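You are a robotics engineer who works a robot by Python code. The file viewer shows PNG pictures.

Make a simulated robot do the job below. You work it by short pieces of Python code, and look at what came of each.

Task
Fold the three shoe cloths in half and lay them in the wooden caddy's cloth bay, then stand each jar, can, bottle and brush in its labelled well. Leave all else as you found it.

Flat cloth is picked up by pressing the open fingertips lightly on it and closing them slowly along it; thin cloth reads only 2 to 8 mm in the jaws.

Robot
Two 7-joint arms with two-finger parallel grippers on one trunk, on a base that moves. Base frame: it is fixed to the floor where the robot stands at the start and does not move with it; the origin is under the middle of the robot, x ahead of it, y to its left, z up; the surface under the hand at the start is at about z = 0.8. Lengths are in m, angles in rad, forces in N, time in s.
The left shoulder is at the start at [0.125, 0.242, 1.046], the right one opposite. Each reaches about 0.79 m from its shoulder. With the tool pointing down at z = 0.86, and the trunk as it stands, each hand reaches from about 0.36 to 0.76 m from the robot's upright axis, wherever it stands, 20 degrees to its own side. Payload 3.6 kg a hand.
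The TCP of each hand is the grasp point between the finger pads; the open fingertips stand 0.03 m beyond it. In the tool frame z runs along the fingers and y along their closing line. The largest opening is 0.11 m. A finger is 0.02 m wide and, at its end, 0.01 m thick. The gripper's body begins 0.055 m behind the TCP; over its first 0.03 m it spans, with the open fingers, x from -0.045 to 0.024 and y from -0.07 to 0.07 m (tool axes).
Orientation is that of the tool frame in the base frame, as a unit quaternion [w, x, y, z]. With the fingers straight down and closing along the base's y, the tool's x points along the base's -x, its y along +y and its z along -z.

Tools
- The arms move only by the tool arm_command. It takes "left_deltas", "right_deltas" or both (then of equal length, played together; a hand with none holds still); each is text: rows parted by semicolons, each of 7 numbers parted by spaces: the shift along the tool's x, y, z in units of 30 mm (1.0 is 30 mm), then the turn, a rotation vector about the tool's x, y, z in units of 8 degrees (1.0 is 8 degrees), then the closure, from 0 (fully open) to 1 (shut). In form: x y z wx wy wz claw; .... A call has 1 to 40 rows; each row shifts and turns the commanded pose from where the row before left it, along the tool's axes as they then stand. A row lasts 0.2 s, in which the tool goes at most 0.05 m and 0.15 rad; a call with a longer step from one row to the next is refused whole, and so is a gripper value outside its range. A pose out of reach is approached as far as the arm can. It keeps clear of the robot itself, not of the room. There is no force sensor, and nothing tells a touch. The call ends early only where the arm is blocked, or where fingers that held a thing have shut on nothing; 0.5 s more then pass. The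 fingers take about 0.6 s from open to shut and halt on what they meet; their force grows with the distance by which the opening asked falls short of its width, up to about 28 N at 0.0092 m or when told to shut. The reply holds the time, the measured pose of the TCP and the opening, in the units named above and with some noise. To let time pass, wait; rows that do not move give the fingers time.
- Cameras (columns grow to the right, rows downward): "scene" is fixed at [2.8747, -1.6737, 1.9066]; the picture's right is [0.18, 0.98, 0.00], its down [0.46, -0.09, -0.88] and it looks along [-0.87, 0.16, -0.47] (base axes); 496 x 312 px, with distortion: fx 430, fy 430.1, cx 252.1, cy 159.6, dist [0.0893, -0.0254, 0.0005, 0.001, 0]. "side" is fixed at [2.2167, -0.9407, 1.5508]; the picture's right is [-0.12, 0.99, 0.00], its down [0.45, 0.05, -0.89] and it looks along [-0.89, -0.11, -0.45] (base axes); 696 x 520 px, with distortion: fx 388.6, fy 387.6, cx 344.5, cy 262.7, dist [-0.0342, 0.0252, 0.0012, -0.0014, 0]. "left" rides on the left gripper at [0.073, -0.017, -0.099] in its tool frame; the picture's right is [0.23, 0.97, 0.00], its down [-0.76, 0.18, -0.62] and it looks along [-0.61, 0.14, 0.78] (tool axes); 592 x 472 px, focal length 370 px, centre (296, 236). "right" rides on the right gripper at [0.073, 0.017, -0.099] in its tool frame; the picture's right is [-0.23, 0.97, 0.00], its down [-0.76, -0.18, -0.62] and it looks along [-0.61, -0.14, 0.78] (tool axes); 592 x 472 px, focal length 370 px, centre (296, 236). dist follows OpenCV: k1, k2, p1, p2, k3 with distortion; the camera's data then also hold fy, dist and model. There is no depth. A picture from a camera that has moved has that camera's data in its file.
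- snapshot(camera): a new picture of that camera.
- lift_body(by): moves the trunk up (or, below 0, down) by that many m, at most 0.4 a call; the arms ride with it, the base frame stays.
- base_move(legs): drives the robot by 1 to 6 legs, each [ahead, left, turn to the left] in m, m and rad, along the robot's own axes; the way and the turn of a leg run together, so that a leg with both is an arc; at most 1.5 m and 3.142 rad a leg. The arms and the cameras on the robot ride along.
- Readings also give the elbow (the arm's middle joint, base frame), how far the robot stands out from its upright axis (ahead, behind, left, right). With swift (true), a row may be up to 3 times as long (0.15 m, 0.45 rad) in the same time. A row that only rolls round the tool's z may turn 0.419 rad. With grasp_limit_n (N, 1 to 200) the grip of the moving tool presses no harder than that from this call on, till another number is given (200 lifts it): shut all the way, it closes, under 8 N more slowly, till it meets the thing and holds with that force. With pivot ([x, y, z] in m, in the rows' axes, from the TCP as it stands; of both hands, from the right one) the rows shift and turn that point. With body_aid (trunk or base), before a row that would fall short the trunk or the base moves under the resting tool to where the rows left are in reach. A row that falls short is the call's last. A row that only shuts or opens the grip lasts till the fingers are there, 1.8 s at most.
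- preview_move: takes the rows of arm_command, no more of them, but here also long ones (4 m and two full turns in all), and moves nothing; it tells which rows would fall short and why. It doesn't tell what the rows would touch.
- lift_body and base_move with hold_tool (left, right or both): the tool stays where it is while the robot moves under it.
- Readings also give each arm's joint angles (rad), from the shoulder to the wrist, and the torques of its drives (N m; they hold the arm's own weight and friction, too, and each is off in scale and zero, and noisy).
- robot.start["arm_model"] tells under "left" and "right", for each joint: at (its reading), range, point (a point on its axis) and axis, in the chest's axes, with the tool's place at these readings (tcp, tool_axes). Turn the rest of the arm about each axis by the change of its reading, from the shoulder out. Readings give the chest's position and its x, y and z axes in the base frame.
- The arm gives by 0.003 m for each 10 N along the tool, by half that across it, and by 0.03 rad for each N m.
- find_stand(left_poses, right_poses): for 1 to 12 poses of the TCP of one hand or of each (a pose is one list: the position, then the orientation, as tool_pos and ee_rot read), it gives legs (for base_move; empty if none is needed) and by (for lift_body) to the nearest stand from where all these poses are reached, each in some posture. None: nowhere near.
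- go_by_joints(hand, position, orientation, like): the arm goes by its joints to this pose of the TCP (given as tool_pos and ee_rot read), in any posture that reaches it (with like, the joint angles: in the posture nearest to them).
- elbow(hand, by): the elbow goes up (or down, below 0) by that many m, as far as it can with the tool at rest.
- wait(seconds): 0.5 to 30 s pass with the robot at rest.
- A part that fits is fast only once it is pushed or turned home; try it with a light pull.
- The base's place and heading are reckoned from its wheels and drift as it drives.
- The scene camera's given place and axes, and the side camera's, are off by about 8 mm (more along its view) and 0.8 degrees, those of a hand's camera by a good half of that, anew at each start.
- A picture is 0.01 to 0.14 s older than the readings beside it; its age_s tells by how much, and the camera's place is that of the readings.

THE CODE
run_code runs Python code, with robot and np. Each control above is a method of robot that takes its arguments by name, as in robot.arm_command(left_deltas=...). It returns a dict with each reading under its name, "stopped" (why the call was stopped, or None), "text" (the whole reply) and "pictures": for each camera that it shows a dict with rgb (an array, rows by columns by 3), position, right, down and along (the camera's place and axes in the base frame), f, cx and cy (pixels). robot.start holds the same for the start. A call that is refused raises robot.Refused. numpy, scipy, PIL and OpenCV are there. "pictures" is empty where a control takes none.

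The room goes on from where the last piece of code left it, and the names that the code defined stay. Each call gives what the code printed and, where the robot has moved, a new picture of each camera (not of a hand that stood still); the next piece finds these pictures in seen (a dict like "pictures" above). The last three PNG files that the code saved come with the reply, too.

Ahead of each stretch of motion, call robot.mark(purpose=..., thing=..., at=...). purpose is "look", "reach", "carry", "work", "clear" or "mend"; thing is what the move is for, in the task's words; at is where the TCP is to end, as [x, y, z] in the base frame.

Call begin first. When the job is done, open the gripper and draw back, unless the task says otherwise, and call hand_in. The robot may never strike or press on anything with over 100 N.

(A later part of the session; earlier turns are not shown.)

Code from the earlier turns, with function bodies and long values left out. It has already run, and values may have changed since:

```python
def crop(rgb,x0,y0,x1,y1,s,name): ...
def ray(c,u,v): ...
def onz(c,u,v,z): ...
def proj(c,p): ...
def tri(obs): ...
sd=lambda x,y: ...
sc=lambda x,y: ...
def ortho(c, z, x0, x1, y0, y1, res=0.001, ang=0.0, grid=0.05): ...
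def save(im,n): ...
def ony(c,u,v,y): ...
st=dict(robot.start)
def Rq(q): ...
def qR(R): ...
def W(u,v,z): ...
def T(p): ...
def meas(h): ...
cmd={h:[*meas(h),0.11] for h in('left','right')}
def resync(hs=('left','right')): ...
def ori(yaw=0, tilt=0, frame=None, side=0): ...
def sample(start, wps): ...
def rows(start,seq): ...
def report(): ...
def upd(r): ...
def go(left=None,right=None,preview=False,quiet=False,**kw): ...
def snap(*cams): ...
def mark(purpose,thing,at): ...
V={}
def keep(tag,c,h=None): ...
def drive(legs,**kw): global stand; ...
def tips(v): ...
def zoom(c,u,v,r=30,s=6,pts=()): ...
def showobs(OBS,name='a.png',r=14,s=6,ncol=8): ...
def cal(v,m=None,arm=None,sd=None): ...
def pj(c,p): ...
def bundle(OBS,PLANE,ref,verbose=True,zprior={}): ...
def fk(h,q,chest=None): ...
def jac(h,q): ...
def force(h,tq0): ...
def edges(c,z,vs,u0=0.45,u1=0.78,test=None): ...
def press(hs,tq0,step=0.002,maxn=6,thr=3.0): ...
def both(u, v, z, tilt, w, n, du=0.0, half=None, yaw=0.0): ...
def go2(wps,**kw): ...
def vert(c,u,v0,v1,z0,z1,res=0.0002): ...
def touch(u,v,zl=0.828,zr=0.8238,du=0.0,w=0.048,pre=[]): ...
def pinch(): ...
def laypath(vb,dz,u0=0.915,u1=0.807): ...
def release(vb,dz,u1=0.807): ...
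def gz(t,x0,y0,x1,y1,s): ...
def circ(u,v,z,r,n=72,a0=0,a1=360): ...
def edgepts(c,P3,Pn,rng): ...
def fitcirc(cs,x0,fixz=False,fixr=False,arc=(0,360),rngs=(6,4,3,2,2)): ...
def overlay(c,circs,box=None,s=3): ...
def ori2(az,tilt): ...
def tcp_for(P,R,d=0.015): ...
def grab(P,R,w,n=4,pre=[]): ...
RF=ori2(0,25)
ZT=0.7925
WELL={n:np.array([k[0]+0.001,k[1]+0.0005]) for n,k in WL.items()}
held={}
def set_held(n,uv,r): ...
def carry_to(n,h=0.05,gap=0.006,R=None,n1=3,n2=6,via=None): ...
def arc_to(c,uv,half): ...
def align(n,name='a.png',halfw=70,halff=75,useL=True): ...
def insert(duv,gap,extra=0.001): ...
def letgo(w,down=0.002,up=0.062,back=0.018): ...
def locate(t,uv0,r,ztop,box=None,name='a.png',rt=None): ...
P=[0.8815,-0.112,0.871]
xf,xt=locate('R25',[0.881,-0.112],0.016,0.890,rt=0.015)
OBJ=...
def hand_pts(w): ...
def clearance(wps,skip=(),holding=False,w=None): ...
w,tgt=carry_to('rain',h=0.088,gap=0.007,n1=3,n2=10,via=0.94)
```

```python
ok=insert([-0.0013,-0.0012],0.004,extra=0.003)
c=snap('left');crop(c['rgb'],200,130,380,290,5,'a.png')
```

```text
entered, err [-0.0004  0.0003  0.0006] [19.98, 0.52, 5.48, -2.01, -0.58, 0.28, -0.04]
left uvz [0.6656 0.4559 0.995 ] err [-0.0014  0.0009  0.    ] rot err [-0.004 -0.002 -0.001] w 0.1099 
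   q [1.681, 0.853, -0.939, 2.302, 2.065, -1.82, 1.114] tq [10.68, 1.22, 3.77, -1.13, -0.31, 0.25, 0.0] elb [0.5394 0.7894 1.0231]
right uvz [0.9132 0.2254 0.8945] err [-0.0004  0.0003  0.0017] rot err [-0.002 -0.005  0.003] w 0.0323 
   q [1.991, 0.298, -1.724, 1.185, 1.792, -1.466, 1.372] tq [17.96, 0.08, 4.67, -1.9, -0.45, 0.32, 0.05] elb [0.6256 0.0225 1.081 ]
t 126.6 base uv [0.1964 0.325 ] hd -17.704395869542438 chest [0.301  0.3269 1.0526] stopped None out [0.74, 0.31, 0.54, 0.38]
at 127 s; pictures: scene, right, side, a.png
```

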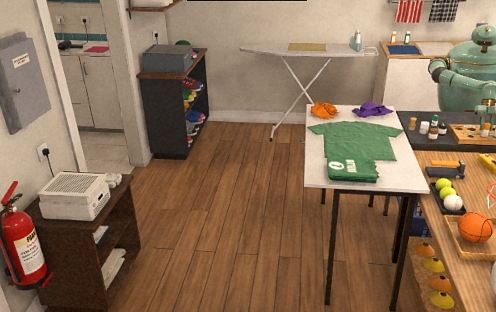

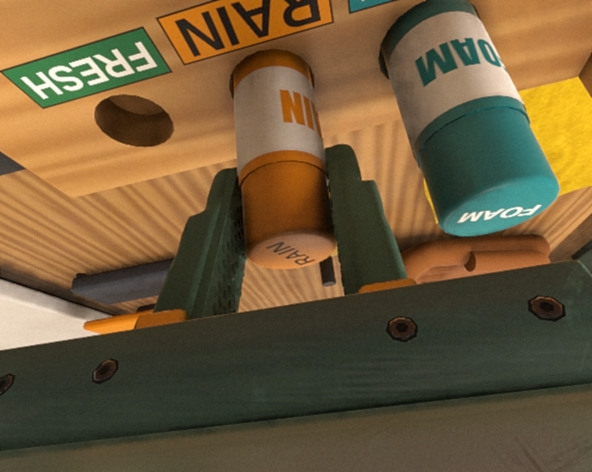

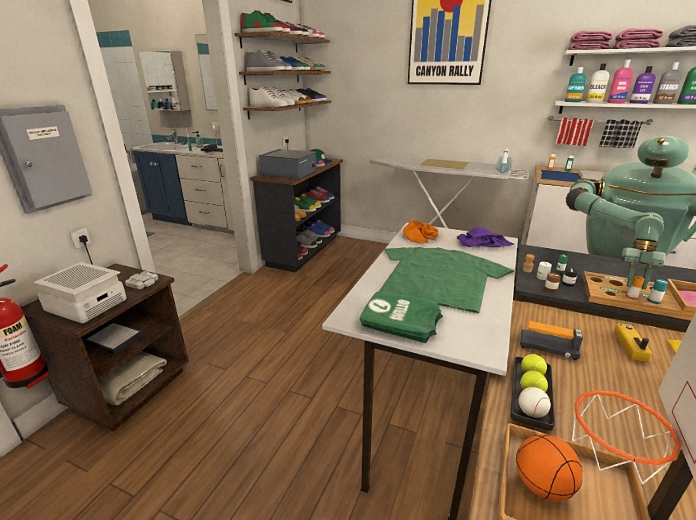

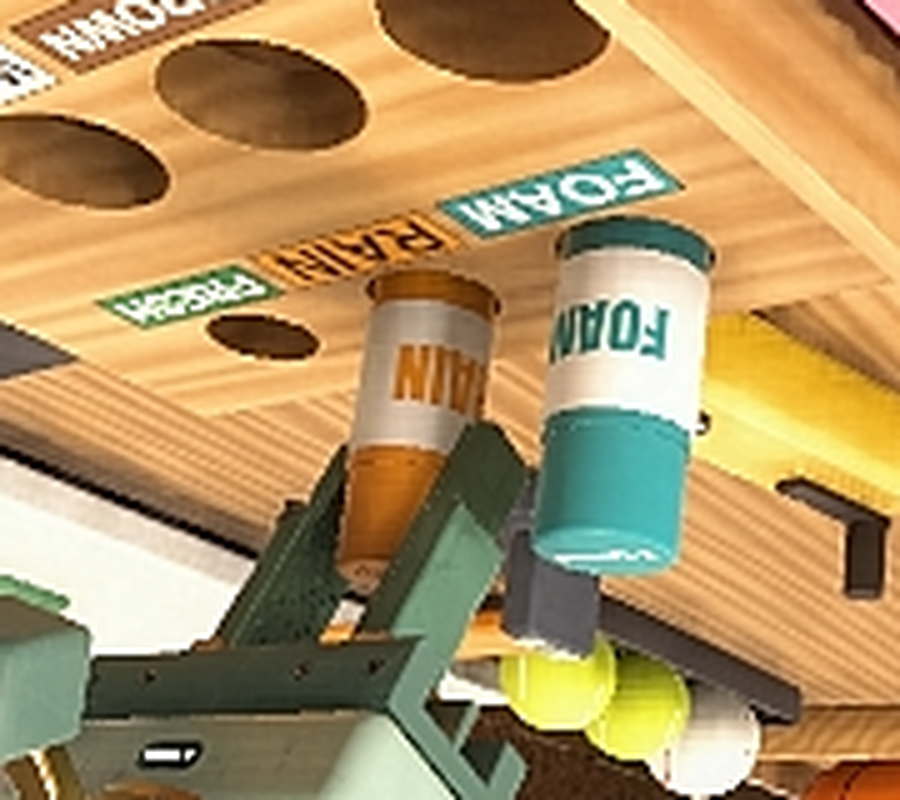

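```python
OBJ['rain']=[*WELL['rain'],0.902,0.0162]
w1=letgo(0.045,down=0)
w2=[(W(0.81,0.12,0.965),RF,0.05,4),(W(0.736,0.003,0.95),RF,0.052,5)]
pv=go(None,w1+w2,preview=True);assert 'every row is in reach' in pv['text']
assert clearance(w1+w2,skip=('rain',))>0.005
mark('clear','RAIN can',w1[-1][0])
r=go(None,w1,quiet=True)
mark('reach','FRESH bottle',W(0.77,0.003,0.878))
r=go(None,w2)
keep('R26',snap('right'))
xf,xt=locate('R26',[0.776,0.003],0.0145,0.883,rt=0.0138)
c=cal(V['R26'])
for n in('white','black','brown'): print(n,fitcirc([c],[*OBJ[n][:2],0.853,0.0218],fixz=True))
```

```text
right rows 13 max step [0.043 0.   ]
every row is in reach
clearance mm {'foam': 9}
left uvz [0.666  0.456  0.9947] err [-0.001   0.001  -0.0003] rot err [-0.004 -0.002 -0.001] w 0.1099 
   q [1.682, 0.853, -0.939, 2.302, 2.066, -1.822, 1.115] tq [11.47, 0.42, 3.67, -1.07, -0.26, 0.13, 0.08] elb [0.5396 0.7894 1.0219]
right uvz [0.7355 0.003  0.9502] err [-0.0005  0.      0.0002] rot err [ 0.002 -0.002  0.002] w 0.0512 
   q [2.229, 1.227, -1.726, 2.093, 1.932, -1.658, 1.384] tq [10.4, -2.51, 5.46, -2.53, -0.44, 0.06, 0.07] elb [ 0.4482 -0.1983  1.0889]
t 130.4 base uv [0.1964 0.325 ] hd -17.704395869542438 chest [0.3016 0.3269 1.0521] stopped None out [0.56, 0.31, 0.54, 0.59]
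foot [0.7765 0.0044 0.7925 0.0145] top [0.7755 0.005  0.883  0.0137]
white (array([ 0.8253, -0.0578,  0.853 ,  0.0222]), 0.22345330919788514)
black (array([0.8413, 0.0359, 0.853 , 0.0218]), 0.2570592999059546)
brown (array([ 0.9077, -0.0323,  0.853 ,  0.0166]), 0.8301588634613654)
at 130 s; pictures: scene, right, side, a.png
```

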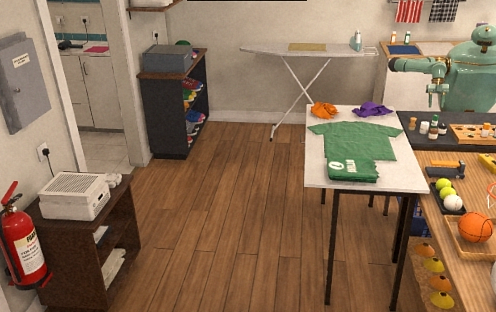

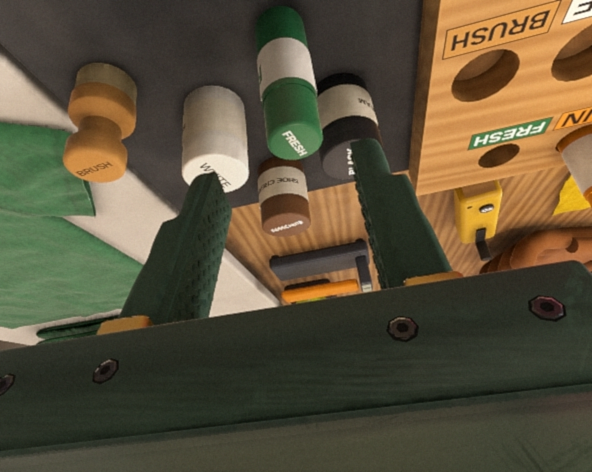

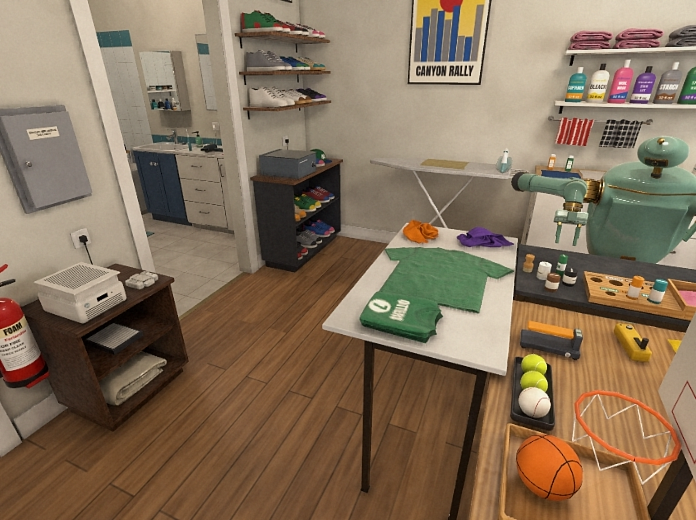

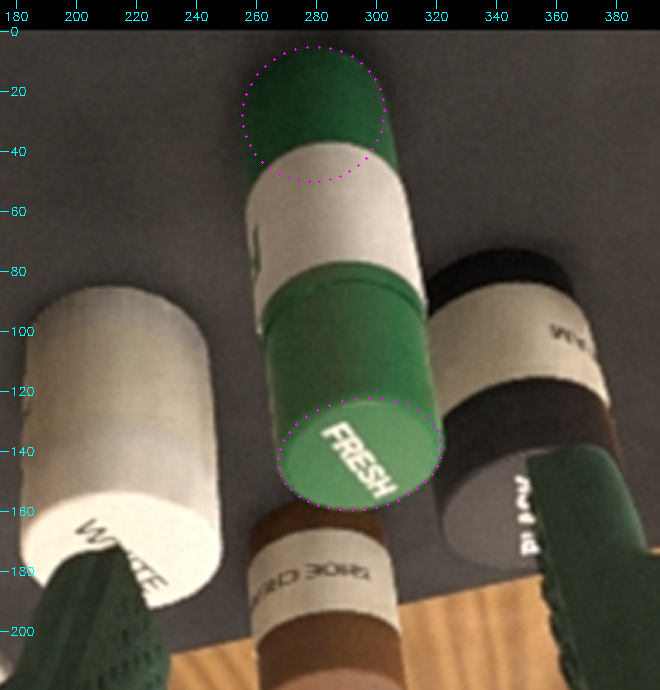

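```python
print('now',T(meas('right')[0]),st['right_grip_width'],st['time'])
OBJ['white']=[0.825,-0.058,0.854,0.0222];OBJ['black']=[0.841,0.035,0.854,0.022]
P=[0.7765,0.0042,0.864]
assert clearance([(tcp_for(P,RF),RF,0.05,4)],skip=('fresh',))>0.006
mark('reach','FRESH bottle',tcp_for(P,RF))
r=grab(P,RF,0.05)
keep('R27',snap('right'))
xf,xt=locate('R27',[0.7765,0.004],0.0145,0.883,rt=0.0135)
```

```text
now [0.7355 0.003  0.9502] 0.0512 130.4
clearance mm {'white': 20, 'black': 27}
before closing err [-0.0007  0.0005  0.0007]
left uvz [0.6659 0.4559 0.9948] err [-0.0011  0.0009 -0.0002] rot err [-0.004 -0.002 -0.001] w 0.1099 
   q [1.682, 0.853, -0.939, 2.302, 2.066, -1.822, 1.115] tq [10.99, 1.02, 3.71, -1.11, -0.28, 0.23, 0.02] elb [0.5396 0.7894 1.0219]
right uvz [0.7703 0.004  0.878 ] err [ 0.0001 -0.0002  0.0004] rot err [0.001 0.    0.004] w 0.029 
   q [2.03, 1.157, -1.754, 1.986, 1.698, -1.452, 1.311] tq [12.0, -1.34, 5.44, -1.84, -0.27, 0.14, 0.04] elb [ 0.4732 -0.188   1.066 ]
t 133.2 base uv [0.1964 0.325 ] hd -17.704395869542438 chest [0.3014 0.3269 1.0522] stopped None out [0.6, 0.31, 0.54, 0.58]
foot [0.7766 0.0045 0.7925 0.0145] top [0.7762 0.0044 0.883  0.0126]
at 133 s; pictures: scene, right, side, a.png
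```

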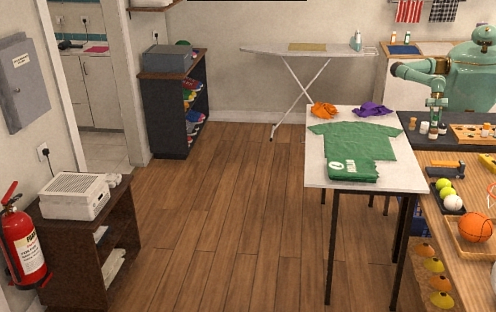

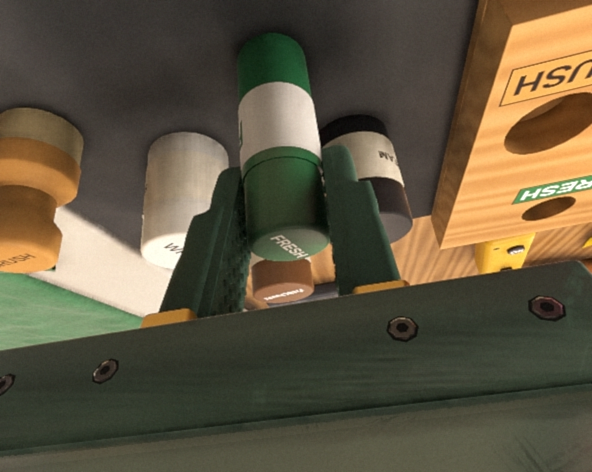

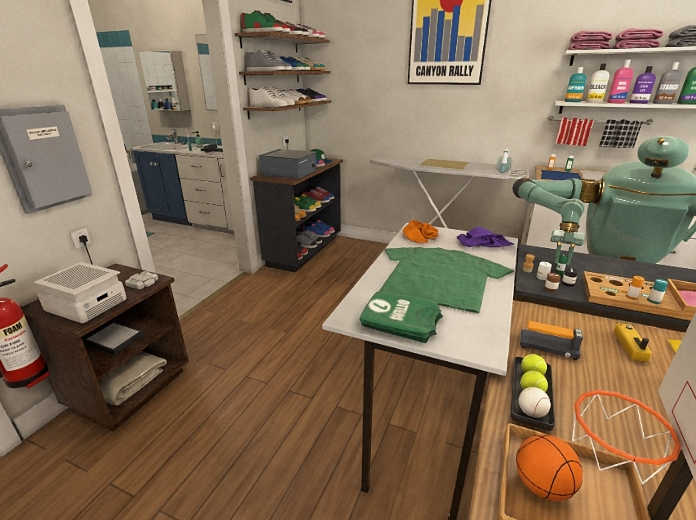

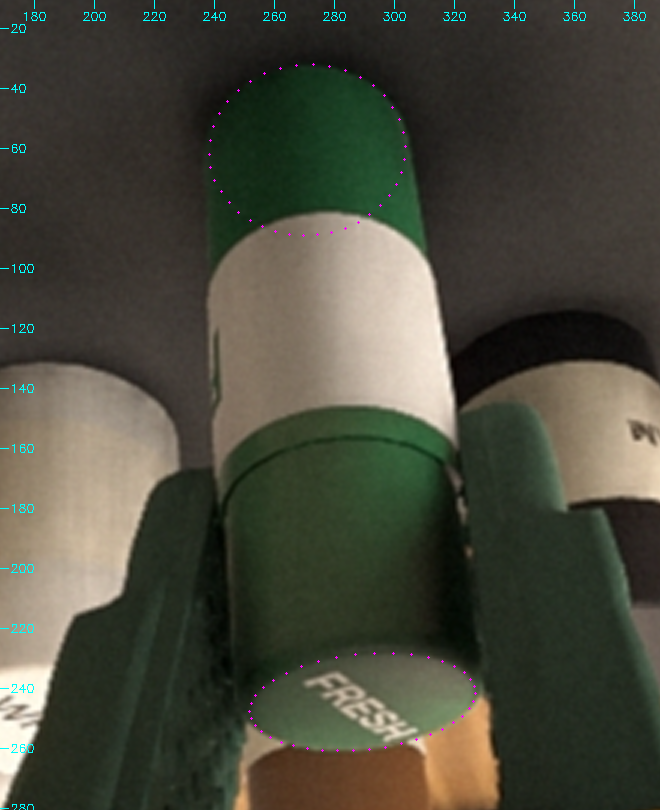

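```python
print('now',T(meas('right')[0]),st['right_grip_width'],st['time'])
set_held('fresh',[0.7772,0.0048],0.0145)
OBJ.pop('fresh',None)
w,tgt=carry_to('fresh',h=0.082,gap=0.007,n1=3,n2=7,via=0.935)
assert clearance(w,holding=True)>0.008
mark('carry','FRESH bottle',W(tgt[0],tgt[1],tgt[2]-0.026))
r=go(None,w)
s,res=align('fresh')
```

```text
now [0.7703 0.004  0.878 ] 0.029 133.2
right rows 14 max step [0.034 0.   ]
every row is in reach
clearance mm {'white': 28, 'black': 19, 'rain': 20}
left uvz [0.666  0.4559 0.9948] err [-0.001   0.0009 -0.0002] rot err [-0.004 -0.002 -0.001] w 0.1099 
   q [1.686, 0.853, -0.939, 2.302, 2.068, -1.824, 1.117] tq [10.95, 1.31, 3.62, -1.2, -0.25, 0.2, 0.03] elb [0.5396 0.7894 1.0219]
right uvz [0.9152 0.1602 0.9127] err [-0.0001  0.0001 -0.0005] rot err [-0.001 -0.003  0.003] w 0.029 
   q [2.037, 0.456, -1.73, 1.258, 1.838, -1.468, 1.274] tq [19.46, 0.13, 5.58, -2.17, -0.57, 0.31, 0.02] elb [ 0.6117 -0.0251  1.0899]
t 136.6 base uv [0.1964 0.325 ] hd -17.704395869542438 chest [0.302  0.3268 1.0513] stopped None out [0.74, 0.31, 0.54, 0.42]
R well [0.922  0.1598] foot [0.9215 0.1603] foot-well mm [-0.5  0.5] fit 0.24 0.26
L well [0.9156 0.157 ] foot [0.9135 0.1595] foot-well mm [-2.1  2.6] fit 0.08 0.02
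gap 0.0065 joint du dv dgap mm [ 0.3  0.3 -1.3] resid [-0.2 -0.1  0.2  0.1 -0.2]
at 137 s; pictures: scene, right, side, a.png
```

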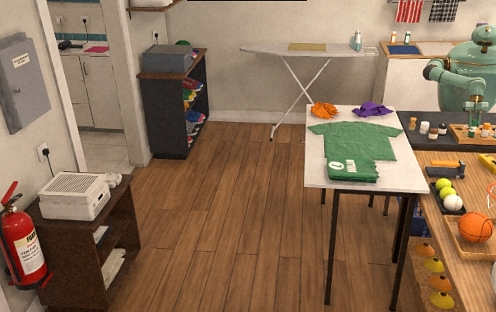

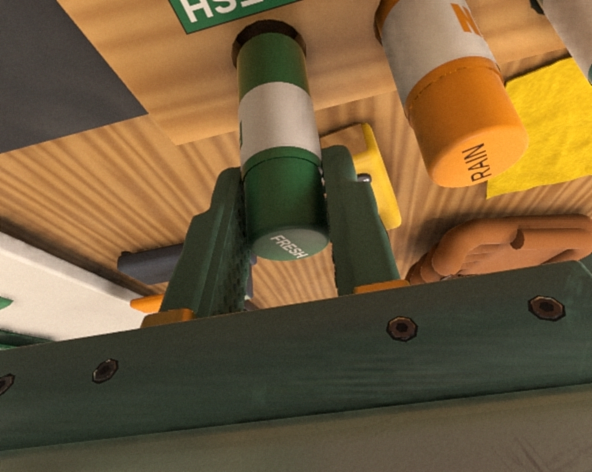

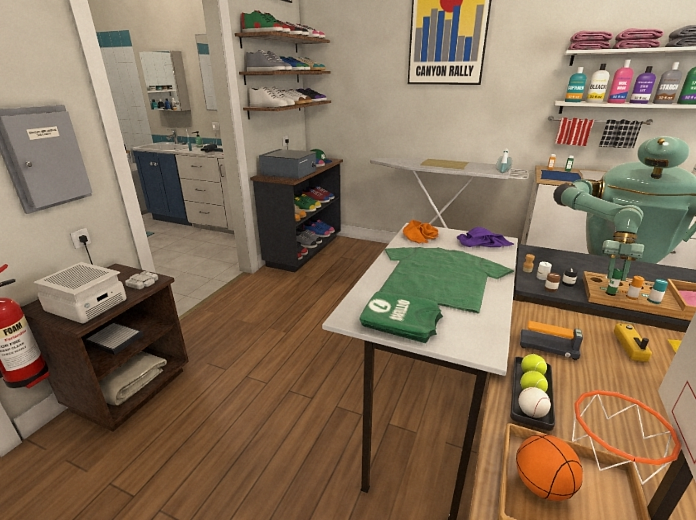

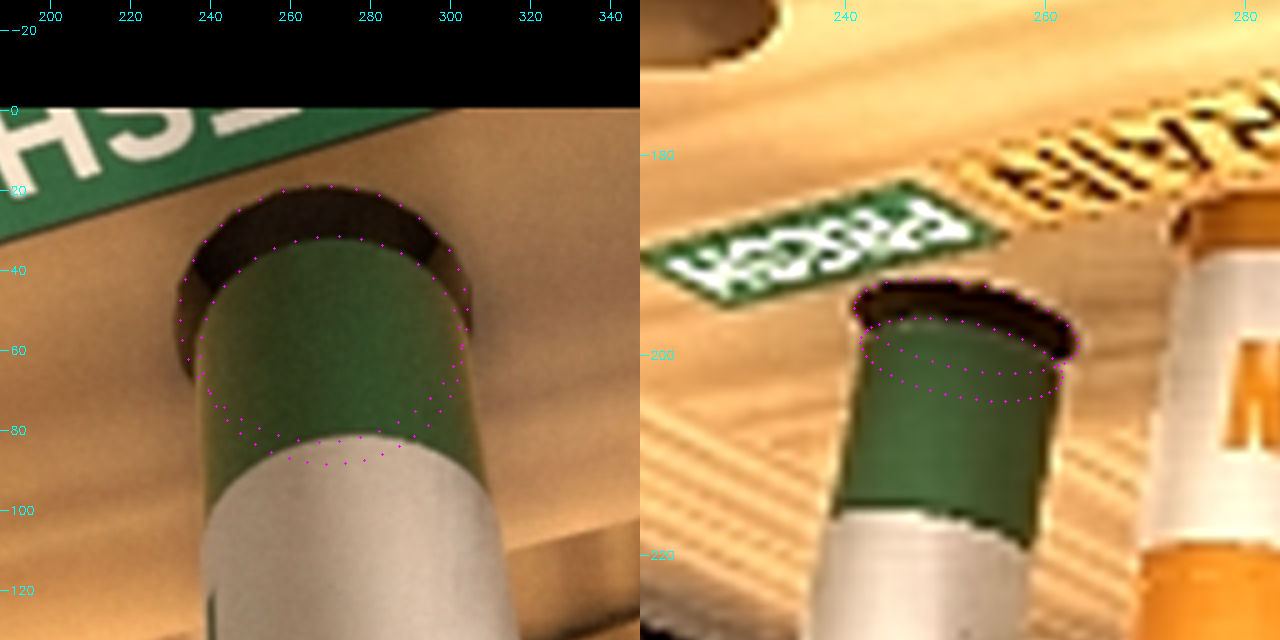

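```python
ok=insert([0.0,-0.0005],0.0055,extra=0.002)
print('net lift',meas('right')[0][2]-held['z0'])
assert ok and meas('right')[0][2]-held['z0']<0.0115
OBJ['fresh']=[*WELL['fresh'],0.892,0.0147]
w1=letgo(0.044,down=0,up=0.058)
w2=[(W(0.88,0.07,0.948),RF,0.056,3),(W(0.874,-0.031,0.925),RF,0.064,4)]
pv=go(None,w1+w2,preview=True);assert 'every row is in reach' in pv['text']
assert clearance(w1+w2,skip=('fresh',))>0.005
mark('clear','FRESH bottle',w1[-1][0])
r=go(None,w1,quiet=True)
mark('reach','BROWN jar',W(0.907,-0.031,0.854))
r=go(None,w2)
keep('R28',snap('right'))
xf,xt=locate('R28',[0.913,-0.031],0.0212,0.8535,rt=0.0218)
c=snap('left');crop(c['rgb'],200,130,380,290,4,'b.png')
```

```text
entered, err [-0.0005  0.0004 -0.0002] [19.79, 0.26, 5.71, -2.04, -0.52, 0.37, 0.04]
left uvz [0.6658 0.4559 0.9949] err [-0.0012  0.0009 -0.0001] rot err [-0.004 -0.002 -0.001] w 0.1099 
   q [1.686, 0.853, -0.939, 2.302, 2.068, -1.824, 1.117] tq [10.84, 0.79, 3.69, -0.96, -0.3, 0.23, 0.06] elb [0.5396 0.7894 1.0219]
right uvz [0.9153 0.1598 0.8866] err [0.     0.0002 0.0009] rot err [-0.001 -0.     0.004] w 0.029 
   q [1.99, 0.459, -1.737, 1.265, 1.784, -1.422, 1.274] tq [18.68, -0.48, 5.57, -2.64, -0.34, 0.22, -0.02] elb [ 0.6129 -0.026   1.0761]
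t 138.6 base uv [0.1964 0.325 ] hd -17.704395869542438 chest [0.3018 0.3268 1.0514] stopped None out [0.74, 0.31, 0.54, 0.42]
net lift 0.008600000000000052
right rows 11 max step [0.038 0.   ]
every row is in reach
clearance mm {'rain': 11}
left uvz [0.666  0.4559 0.9947] err [-0.001   0.0009 -0.0003] rot err [-0.004 -0.002 -0.001] w 0.1099 
   q [1.684, 0.853, -0.939, 2.302, 2.068, -1.822, 1.115] tq [11.39, 0.3, 3.74, -1.15, -0.28, 0.15, 0.08] elb [0.5396 0.7894 1.0219]
right uvz [ 0.8741 -0.0305  0.9248] err [ 0.0001  0.0005 -0.0002] rot err [ 0.001 -0.     0.006] w 0.0644 
   q [2.04, 0.935, -1.667, 1.447, 1.876, -1.478, 0.967] tq [16.64, -1.52, 5.8, -1.21, -0.42, 0.25, 0.04] elb [ 0.5287 -0.1477  1.079 ]
t 141.9 base uv [0.1964 0.325 ] hd -17.704395869542438 chest [0.3018 0.3268 1.0516] stopped None out [0.7, 0.31, 0.54, 0.54]
foot [ 0.9128 -0.0296  0.7925  0.0212] top [ 0.9128 -0.0295  0.8535  0.0214]
at 142 s; pictures: scene, right, side, a.png, b.png
```

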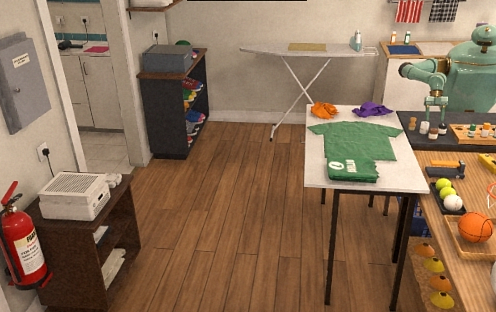

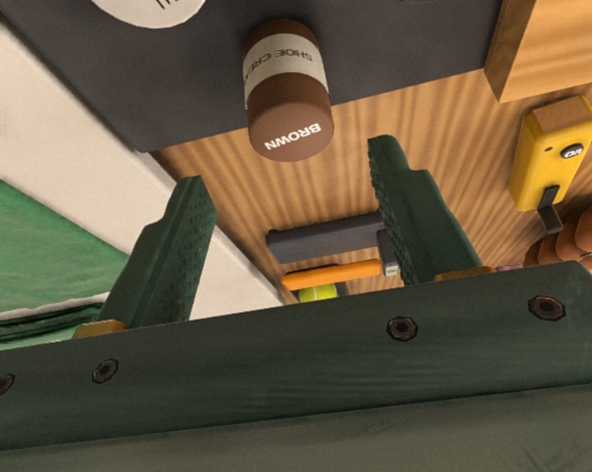

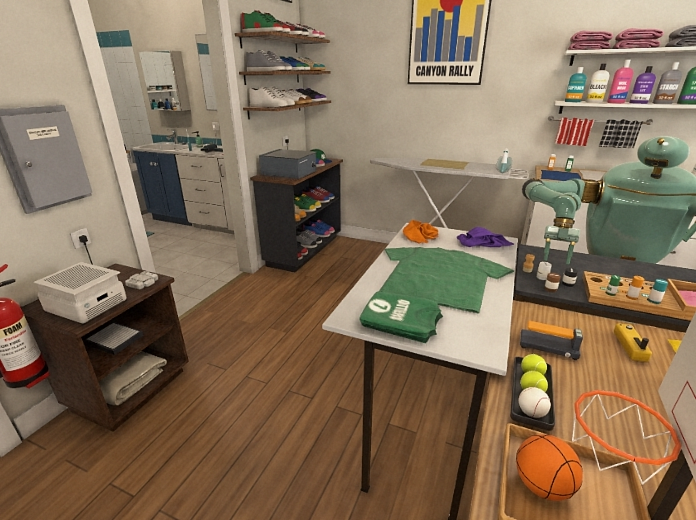

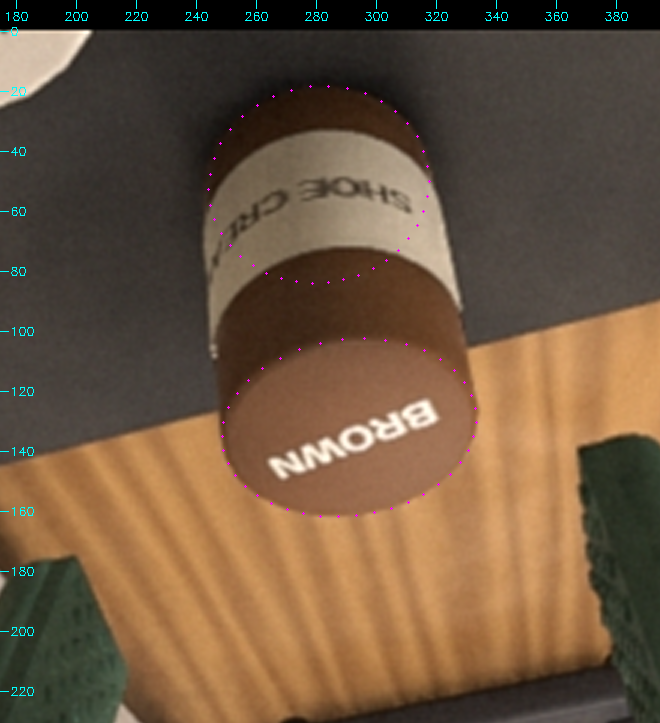

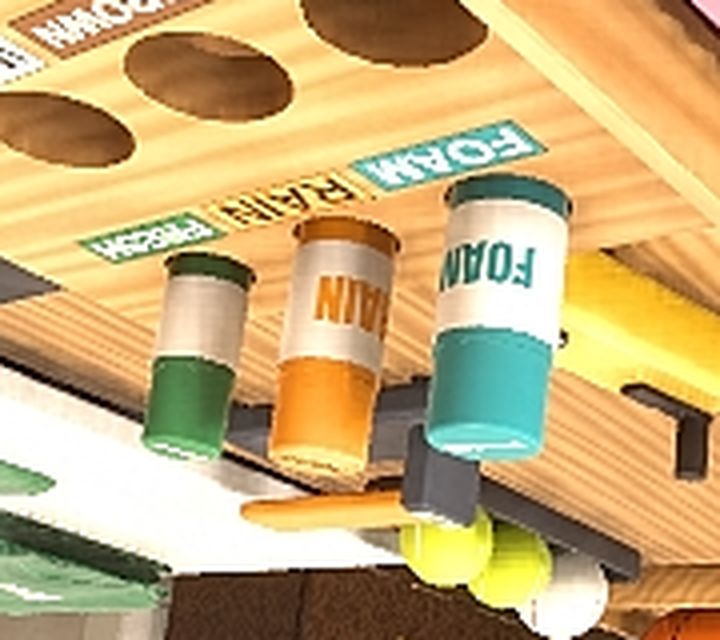

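```python
P=[0.913,-0.030,0.840]
assert clearance([(tcp_for(P,RF),RF,0.064,4)],skip=('brown',))>0.006
r=grab(P,RF,0.064)
keep('R29',snap('right'))
xf,xt=locate('R29',[0.913,-0.030],0.0212,0.8535,rt=0.0215)
```

```text
clearance mm {'black': 31}
before closing err [ 0.0005 -0.0005  0.0004]
left uvz [0.666  0.4558 0.9947] err [-0.001   0.0008 -0.0003] rot err [-0.004 -0.002 -0.001] w 0.1099 
   q [1.684, 0.853, -0.939, 2.302, 2.068, -1.822, 1.115] tq [10.93, 1.0, 3.73, -1.18, -0.26, 0.22, 0.04] elb [0.5396 0.7894 1.0219]
right uvz [ 0.9069 -0.0296  0.8535] err [ 0.0003  0.0004 -0.0001] rot err [-0.002 -0.003 -0.001] w 0.0432 
   q [1.901, 0.834, -1.691, 1.271, 1.773, -1.286, 0.857] tq [17.67, 0.34, 5.79, -1.12, -0.38, 0.4, 0.04] elb [ 0.5536 -0.1249  1.05  ]
t 144.8 base uv [0.1964 0.325 ] hd -17.704395869542438 chest [0.3019 0.3267 1.0516] stopped None out [0.74, 0.31, 0.54, 0.52]
foot [ 0.9123 -0.03    0.7925  0.0212] top [ 0.9127 -0.0295  0.8535  0.0212]
at 145 s; pictures: scene, right, side, a.png
```

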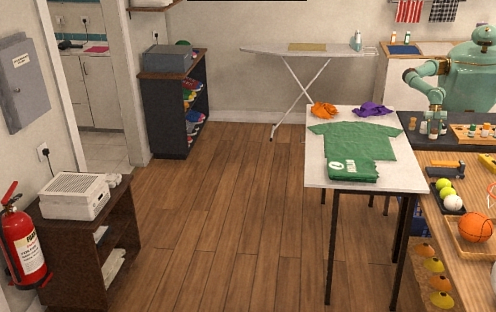

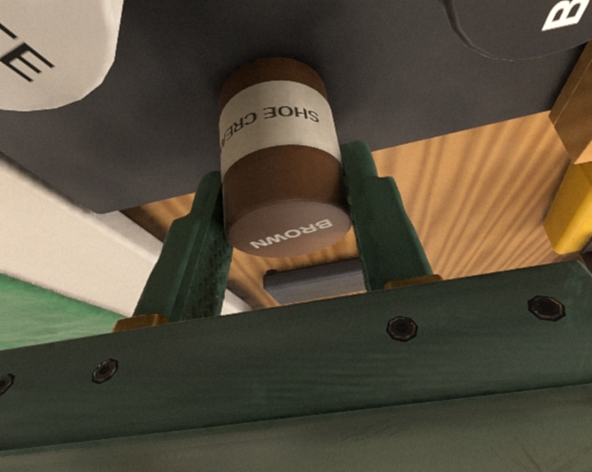

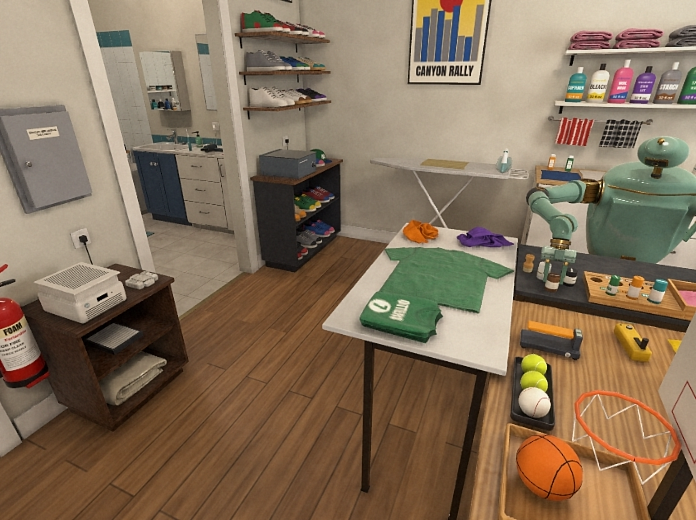

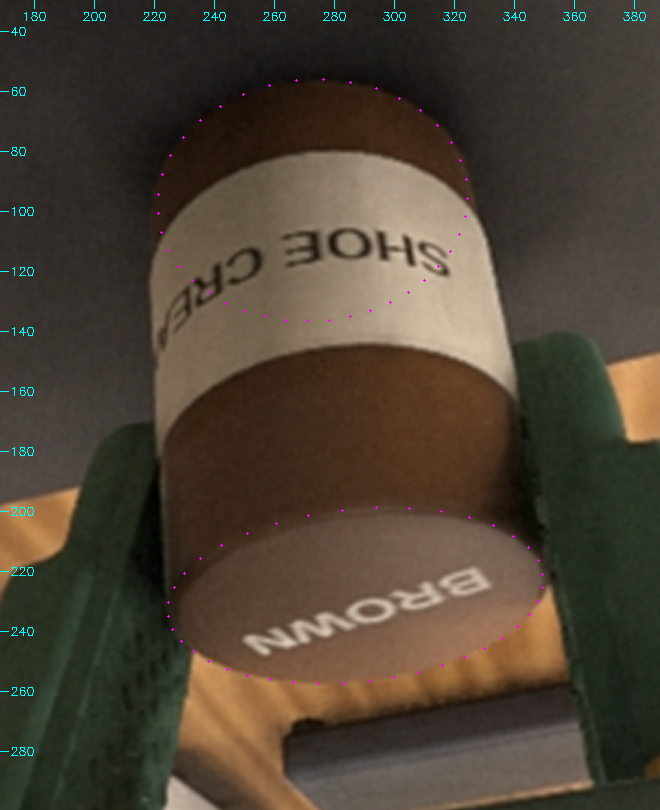

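```python
set_held('brown',[0.9127,-0.0297],0.0212)
OBJ.pop('brown',None)
w,tgt=carry_to('brown',h=0.08,gap=0.007,n1=3,n2=8,via=0.908)
assert clearance(w,holding=True)>0.008
mark('carry','BROWN jar',W(tgt[0],tgt[1],tgt[2]-0.026))
r=go(None,w)
s,res=align('brown')
```

```text
right rows 16 max step [0.037 0.   ]
every row is in reach
clearance mm {'black': 22, 'fresh': 30}
left uvz [0.6661 0.456  0.9946] err [-0.0009  0.001  -0.0004] rot err [-0.004 -0.002 -0.001] w 0.1099 
   q [1.686, 0.853, -0.939, 2.302, 2.068, -1.824, 1.117] tq [10.88, 1.56, 3.92, -0.94, -0.26, 0.25, -0.03] elb [0.5396 0.7894 1.0219]
right uvz [0.8169 0.257  0.8889] err [-0.0006  0.0007  0.0002] rot err [ 0.003 -0.006 -0.   ] w 0.0432 
   q [2.079, 0.387, -1.796, 1.662, 1.766, -1.527, 1.789] tq [17.72, 0.71, 6.02, -2.53, -0.71, -0.05, 0.0] elb [ 0.6165 -0.0046  1.102 ]
t 148.4 base uv [0.1964 0.325 ] hd -17.704395869542438 chest [0.302  0.3269 1.0514] stopped None out [0.64, 0.31, 0.54, 0.4]
R well [0.8248 0.2561] foot [0.8223 0.2573] foot-well mm [-2.5  1.1] fit 0.24 0.3
L well [0.818  0.2519] foot [0.8138 0.258 ] foot-well mm [-4.2  6.1] fit 0.06 0.05
gap 0.0072 joint du dv dgap mm [ 0.9  0.4 -4.1] resid [-0.4  0.   0.4 -0.  -0.6]
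at 148 s; pictures: scene, right, side, a.png
```

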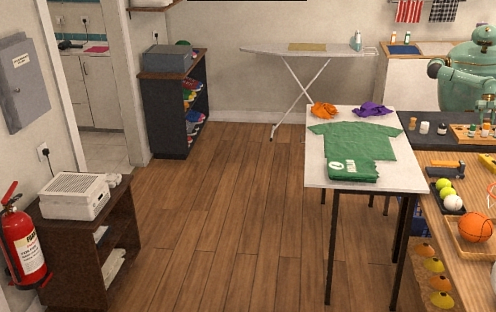

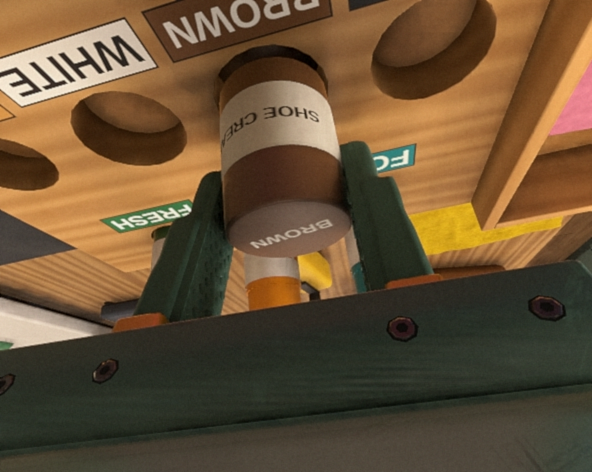

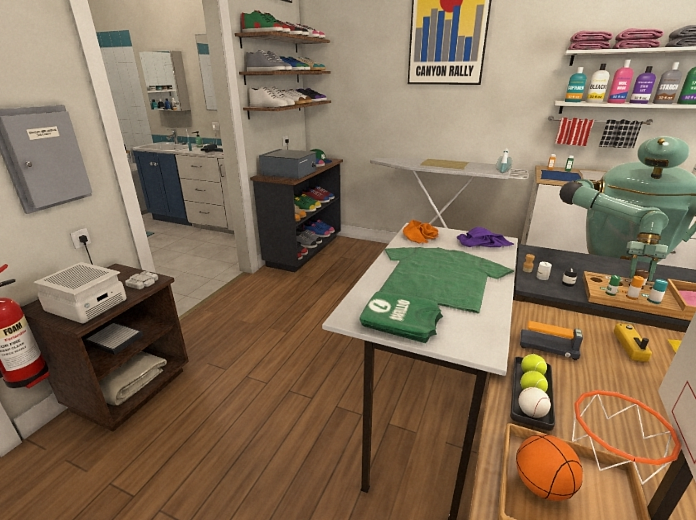

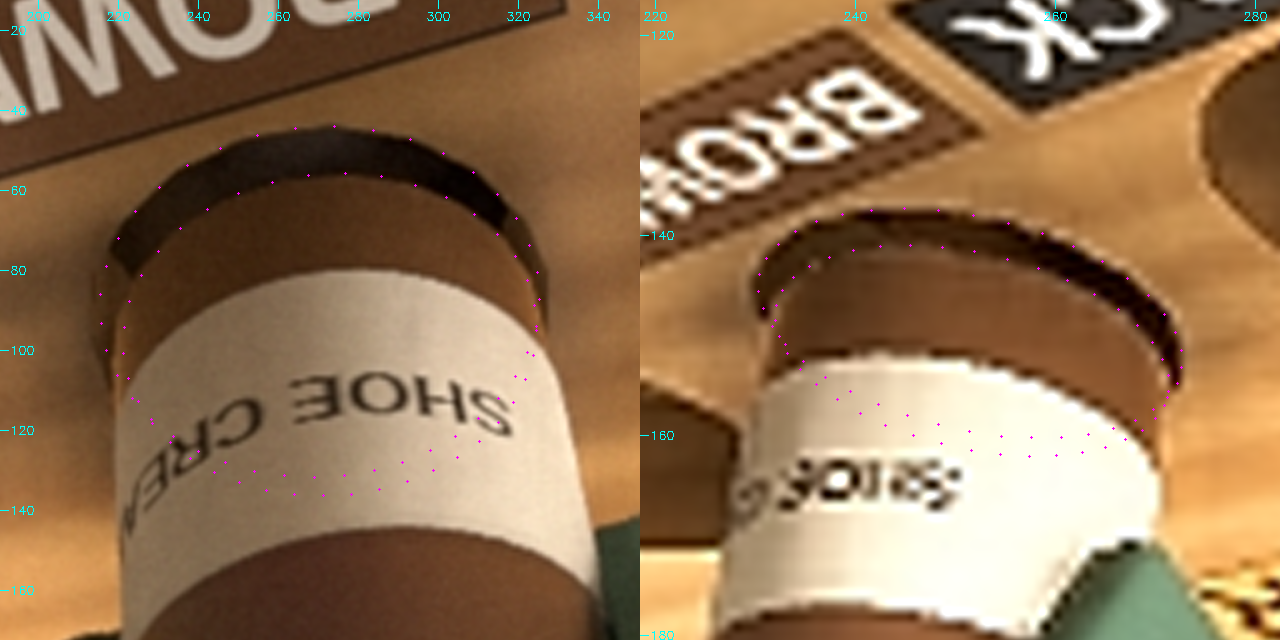

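```python
ok=insert([-0.0005,-0.0005],0.0038,extra=0.002)
print('net lift',meas('right')[0][2]-held['z0'])
assert ok and meas('right')[0][2]-held['z0']<0.0125
OBJ['brown']=[*WELL['brown'],0.863,0.022]
w1=letgo(0.058,down=0,up=0.055)
w2=[(W(0.77,0.07,0.94),RF,0.058,5),(W(0.741,-0.116,0.935),RF,0.056,6)]
pv=go(None,w1+w2,preview=True);assert 'every row is in reach' in pv['text']
assert clearance(w1+w2,skip=('brown',))>0.005
mark('clear','BROWN jar',w1[-1][0])
r=go(None,w1,quiet=True)
mark('reach','brush',W(0.774,-0.116,0.864))
r=go(None,w2)
keep('R30',snap('right'))
xf,xt=locate('R30',[0.781,-0.115],0.017,0.863,rt=0.0163)
c=snap('left');crop(c['rgb'],170,110,380,290,4,'b.png')
```

```text
entered, err [-0.0001 -0.0003  0.0002] [17.23, -0.03, 6.24, -3.03, -0.7, 0.1, -0.02]
left uvz [0.6658 0.456  0.9948] err [-0.0012  0.001  -0.0002] rot err [-0.004 -0.002 -0.001] w 0.1099 
   q [1.686, 0.853, -0.939, 2.302, 2.068, -1.824, 1.117] tq [11.55, 1.09, 3.72, -1.12, -0.24, 0.25, 0.05] elb [0.5404 0.7895 1.022 ]
right uvz [0.8166 0.2559 0.8647] err [-0.0004  0.0001  0.0018] rot err [ 0.005 -0.006  0.   ] w 0.0432 
   q [2.049, 0.384, -1.833, 1.667, 1.705, -1.475, 1.794] tq [14.79, 0.76, 5.03, -2.88, -0.54, 0.16, -0.03] elb [ 0.6186 -0.0039  1.0921]
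t 150.4 base uv [0.1964 0.325 ] hd -17.704395869542438 chest [0.3016 0.3269 1.0514] stopped None out [0.64, 0.31, 0.54, 0.4]
net lift 0.011199999999999988
right rows 15 max step [0.049 0.   ]
every row is in reach
clearance mm {}
left uvz [0.6659 0.4559 0.9947] err [-0.0011  0.0009 -0.0003] rot err [-0.004 -0.002 -0.001] w 0.1099 
   q [1.686, 0.853, -0.939, 2.302, 2.07, -1.824, 1.117] tq [11.69, 0.65, 3.54, -1.06, -0.27, 0.13, 0.07] elb [0.5395 0.789  1.022 ]
right uvz [ 0.7408 -0.1165  0.9354] err [-0.0002 -0.0005  0.0004] rot err [0.001 0.002 0.004] w 0.0554 
   q [2.157, 1.431, -1.686, 1.89, 1.937, -1.587, 0.946] tq [9.5, -3.1, 5.88, -1.32, -0.42, 0.23, 0.06] elb [ 0.3932 -0.2193  1.063 ]
t 154.6 base uv [0.1964 0.325 ] hd -17.704395869542438 chest [0.3019 0.3267 1.0512] stopped None out [0.57, 0.31, 0.54, 0.61]
foot [ 0.781  -0.1159  0.7925  0.017 ] top [ 0.7789 -0.115   0.863   0.0162]
at 155 s; pictures: scene, right, side, a.png, b.png
```

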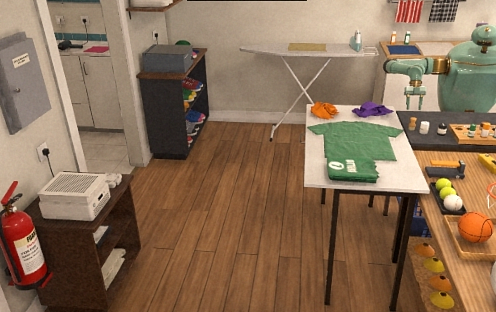

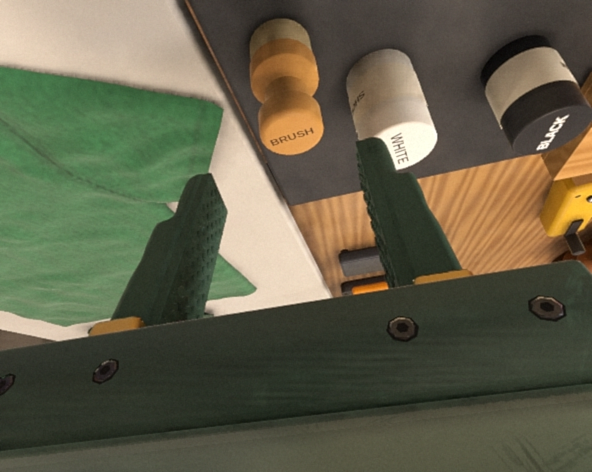

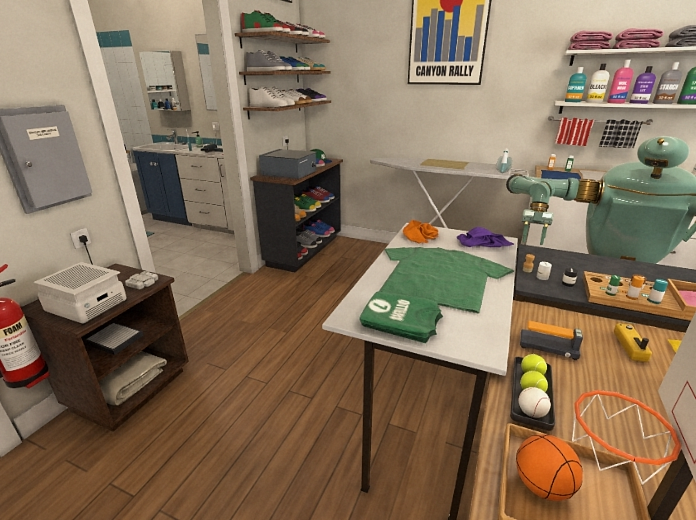

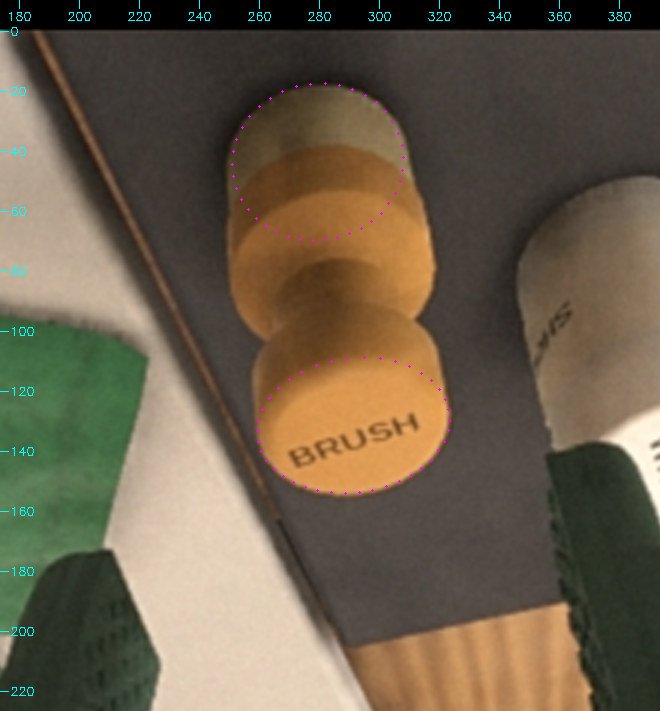

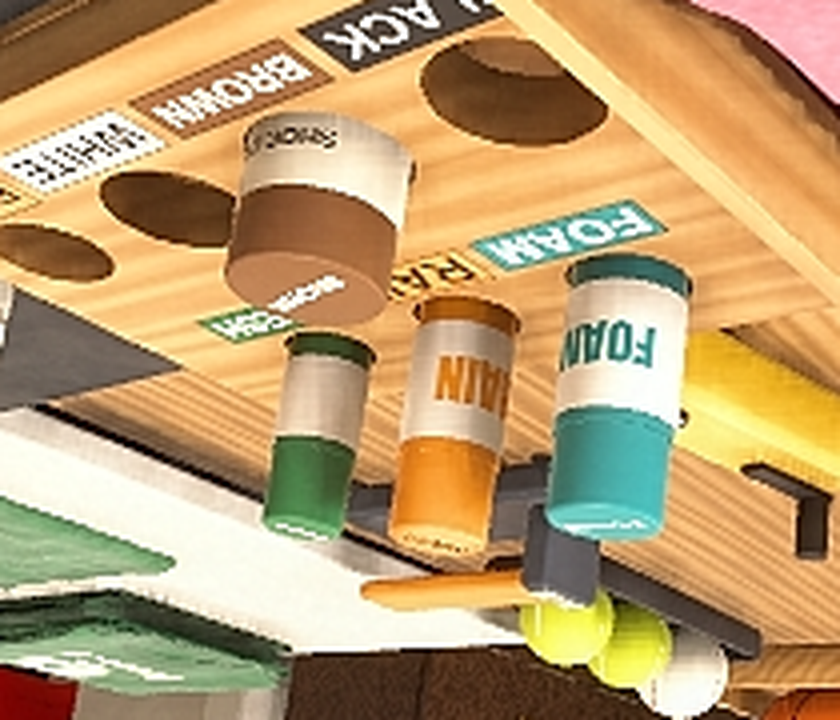

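```python
P=[0.7805,-0.1155,0.851]
assert clearance([(tcp_for(P,RF),RF,0.05,4)],skip=('brush',))>0.006
r=grab(P,RF,0.05)
keep('R31',snap('right'))
xf,xt=locate('R31',[0.781,-0.1155],0.0178,0.862,rt=0.016)
```

```text
clearance mm {'white': 14}
before closing err [-0.0002 -0.0003 -0.0001]
left uvz [0.6659 0.4558 0.9947] err [-0.0011  0.0008 -0.0003] rot err [-0.004 -0.002 -0.001] w 0.1099 
   q [1.686, 0.853, -0.939, 2.302, 2.068, -1.824, 1.117] tq [11.28, 1.04, 3.82, -0.99, -0.24, 0.18, 0.05] elb [0.5403 0.7896 1.0221]
right uvz [ 0.774  -0.1156  0.8654] err [-0.0002 -0.0001  0.0008] rot err [-0.001 -0.003  0.005] w 0.032 
   q [2.061, 1.342, -1.82, 1.785, 1.759, -1.304, 0.855] tq [9.46, -1.33, 5.77, -0.87, -0.03, 0.26, -0.02] elb [ 0.42   -0.2118  1.057 ]
t 157.4 base uv [0.1964 0.325 ] hd -17.704395869542438 chest [0.3018 0.3267 1.0513] stopped None out [0.6, 0.31, 0.54, 0.6]
foot [ 0.7821 -0.1159  0.7925  0.0178] top [ 0.7828 -0.1154  0.862   0.0145]
at 157 s; pictures: scene, right, side, a.png
```

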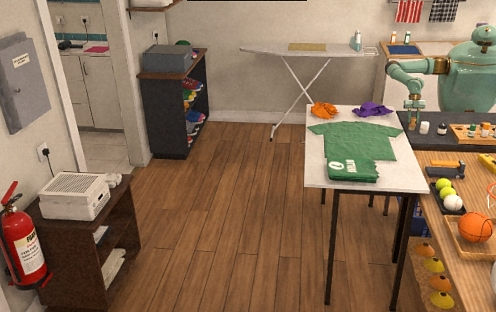

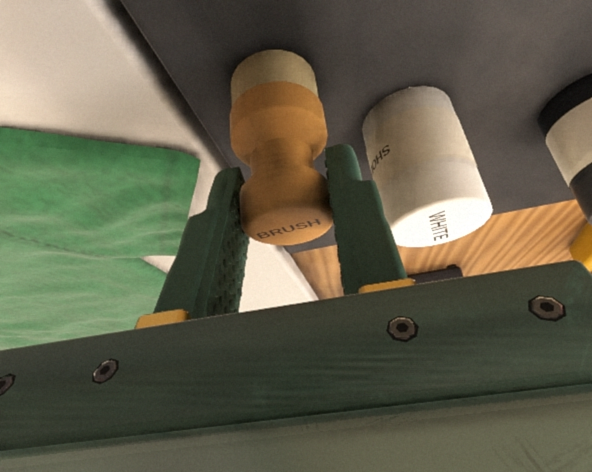

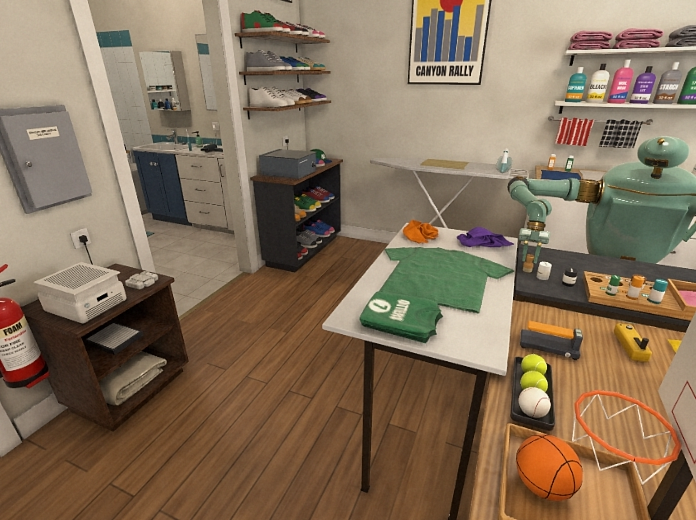

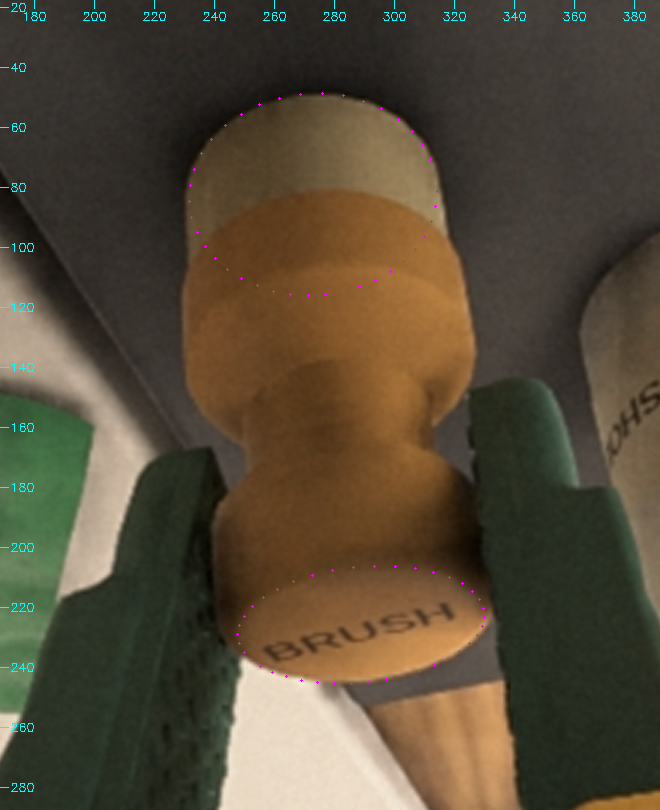

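```python
set_held('brush',[0.7810,-0.1157],0.0178)
OBJ.pop('brush',None)
w,tgt=carry_to('brush',h=0.084,gap=0.008,n1=3,n2=8,via=0.935)
assert clearance(w,holding=True)>0.008
mark('carry','brush',W(tgt[0],tgt[1],tgt[2]-0.026))
r=go(None,w)
s,res=align('brush')
```

```text
right rows 16 max step [0.03 0.  ]
every row is in reach
clearance mm {'white': 19, 'black': 21}
left uvz [0.666  0.4559 0.9948] err [-0.001   0.0009 -0.0002] rot err [-0.004 -0.002 -0.001] w 0.1099 
   q [1.684, 0.853, -0.939, 2.302, 2.068, -1.822, 1.115] tq [10.86, 1.35, 3.65, -1.15, -0.27, 0.25, 0.0] elb [0.5395 0.7894 1.0217]
right uvz [0.8188 0.1258 0.9012] err [-0.0002 -0.0002 -0.0004] rot err [ 0.002 -0.002  0.002] w 0.032 
   q [2.124, 0.747, -1.82, 1.799, 1.77, -1.473, 1.536] tq [16.34, -0.43, 6.13, -2.15, -0.64, 0.14, -0.05] elb [ 0.5641 -0.1048  1.1022]
t 161.1 base uv [0.1964 0.325 ] hd -17.704395869542438 chest [0.3017 0.3268 1.0517] stopped None out [0.65, 0.31, 0.54, 0.5]
R well [0.8261 0.1256] foot [0.827  0.1258] foot-well mm [0.9 0.3] fit 0.25 0.25
L well [0.8202 0.1207] foot [0.8204 0.1241] foot-well mm [0.1 3.5] fit 0.03 0.01
gap 0.0076 joint du dv dgap mm [ 2.2  0.  -1.7] resid [-0.1  0.   0.1 -0.  -0.3]
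at 161 s; pictures: scene, right, side, a.png
```

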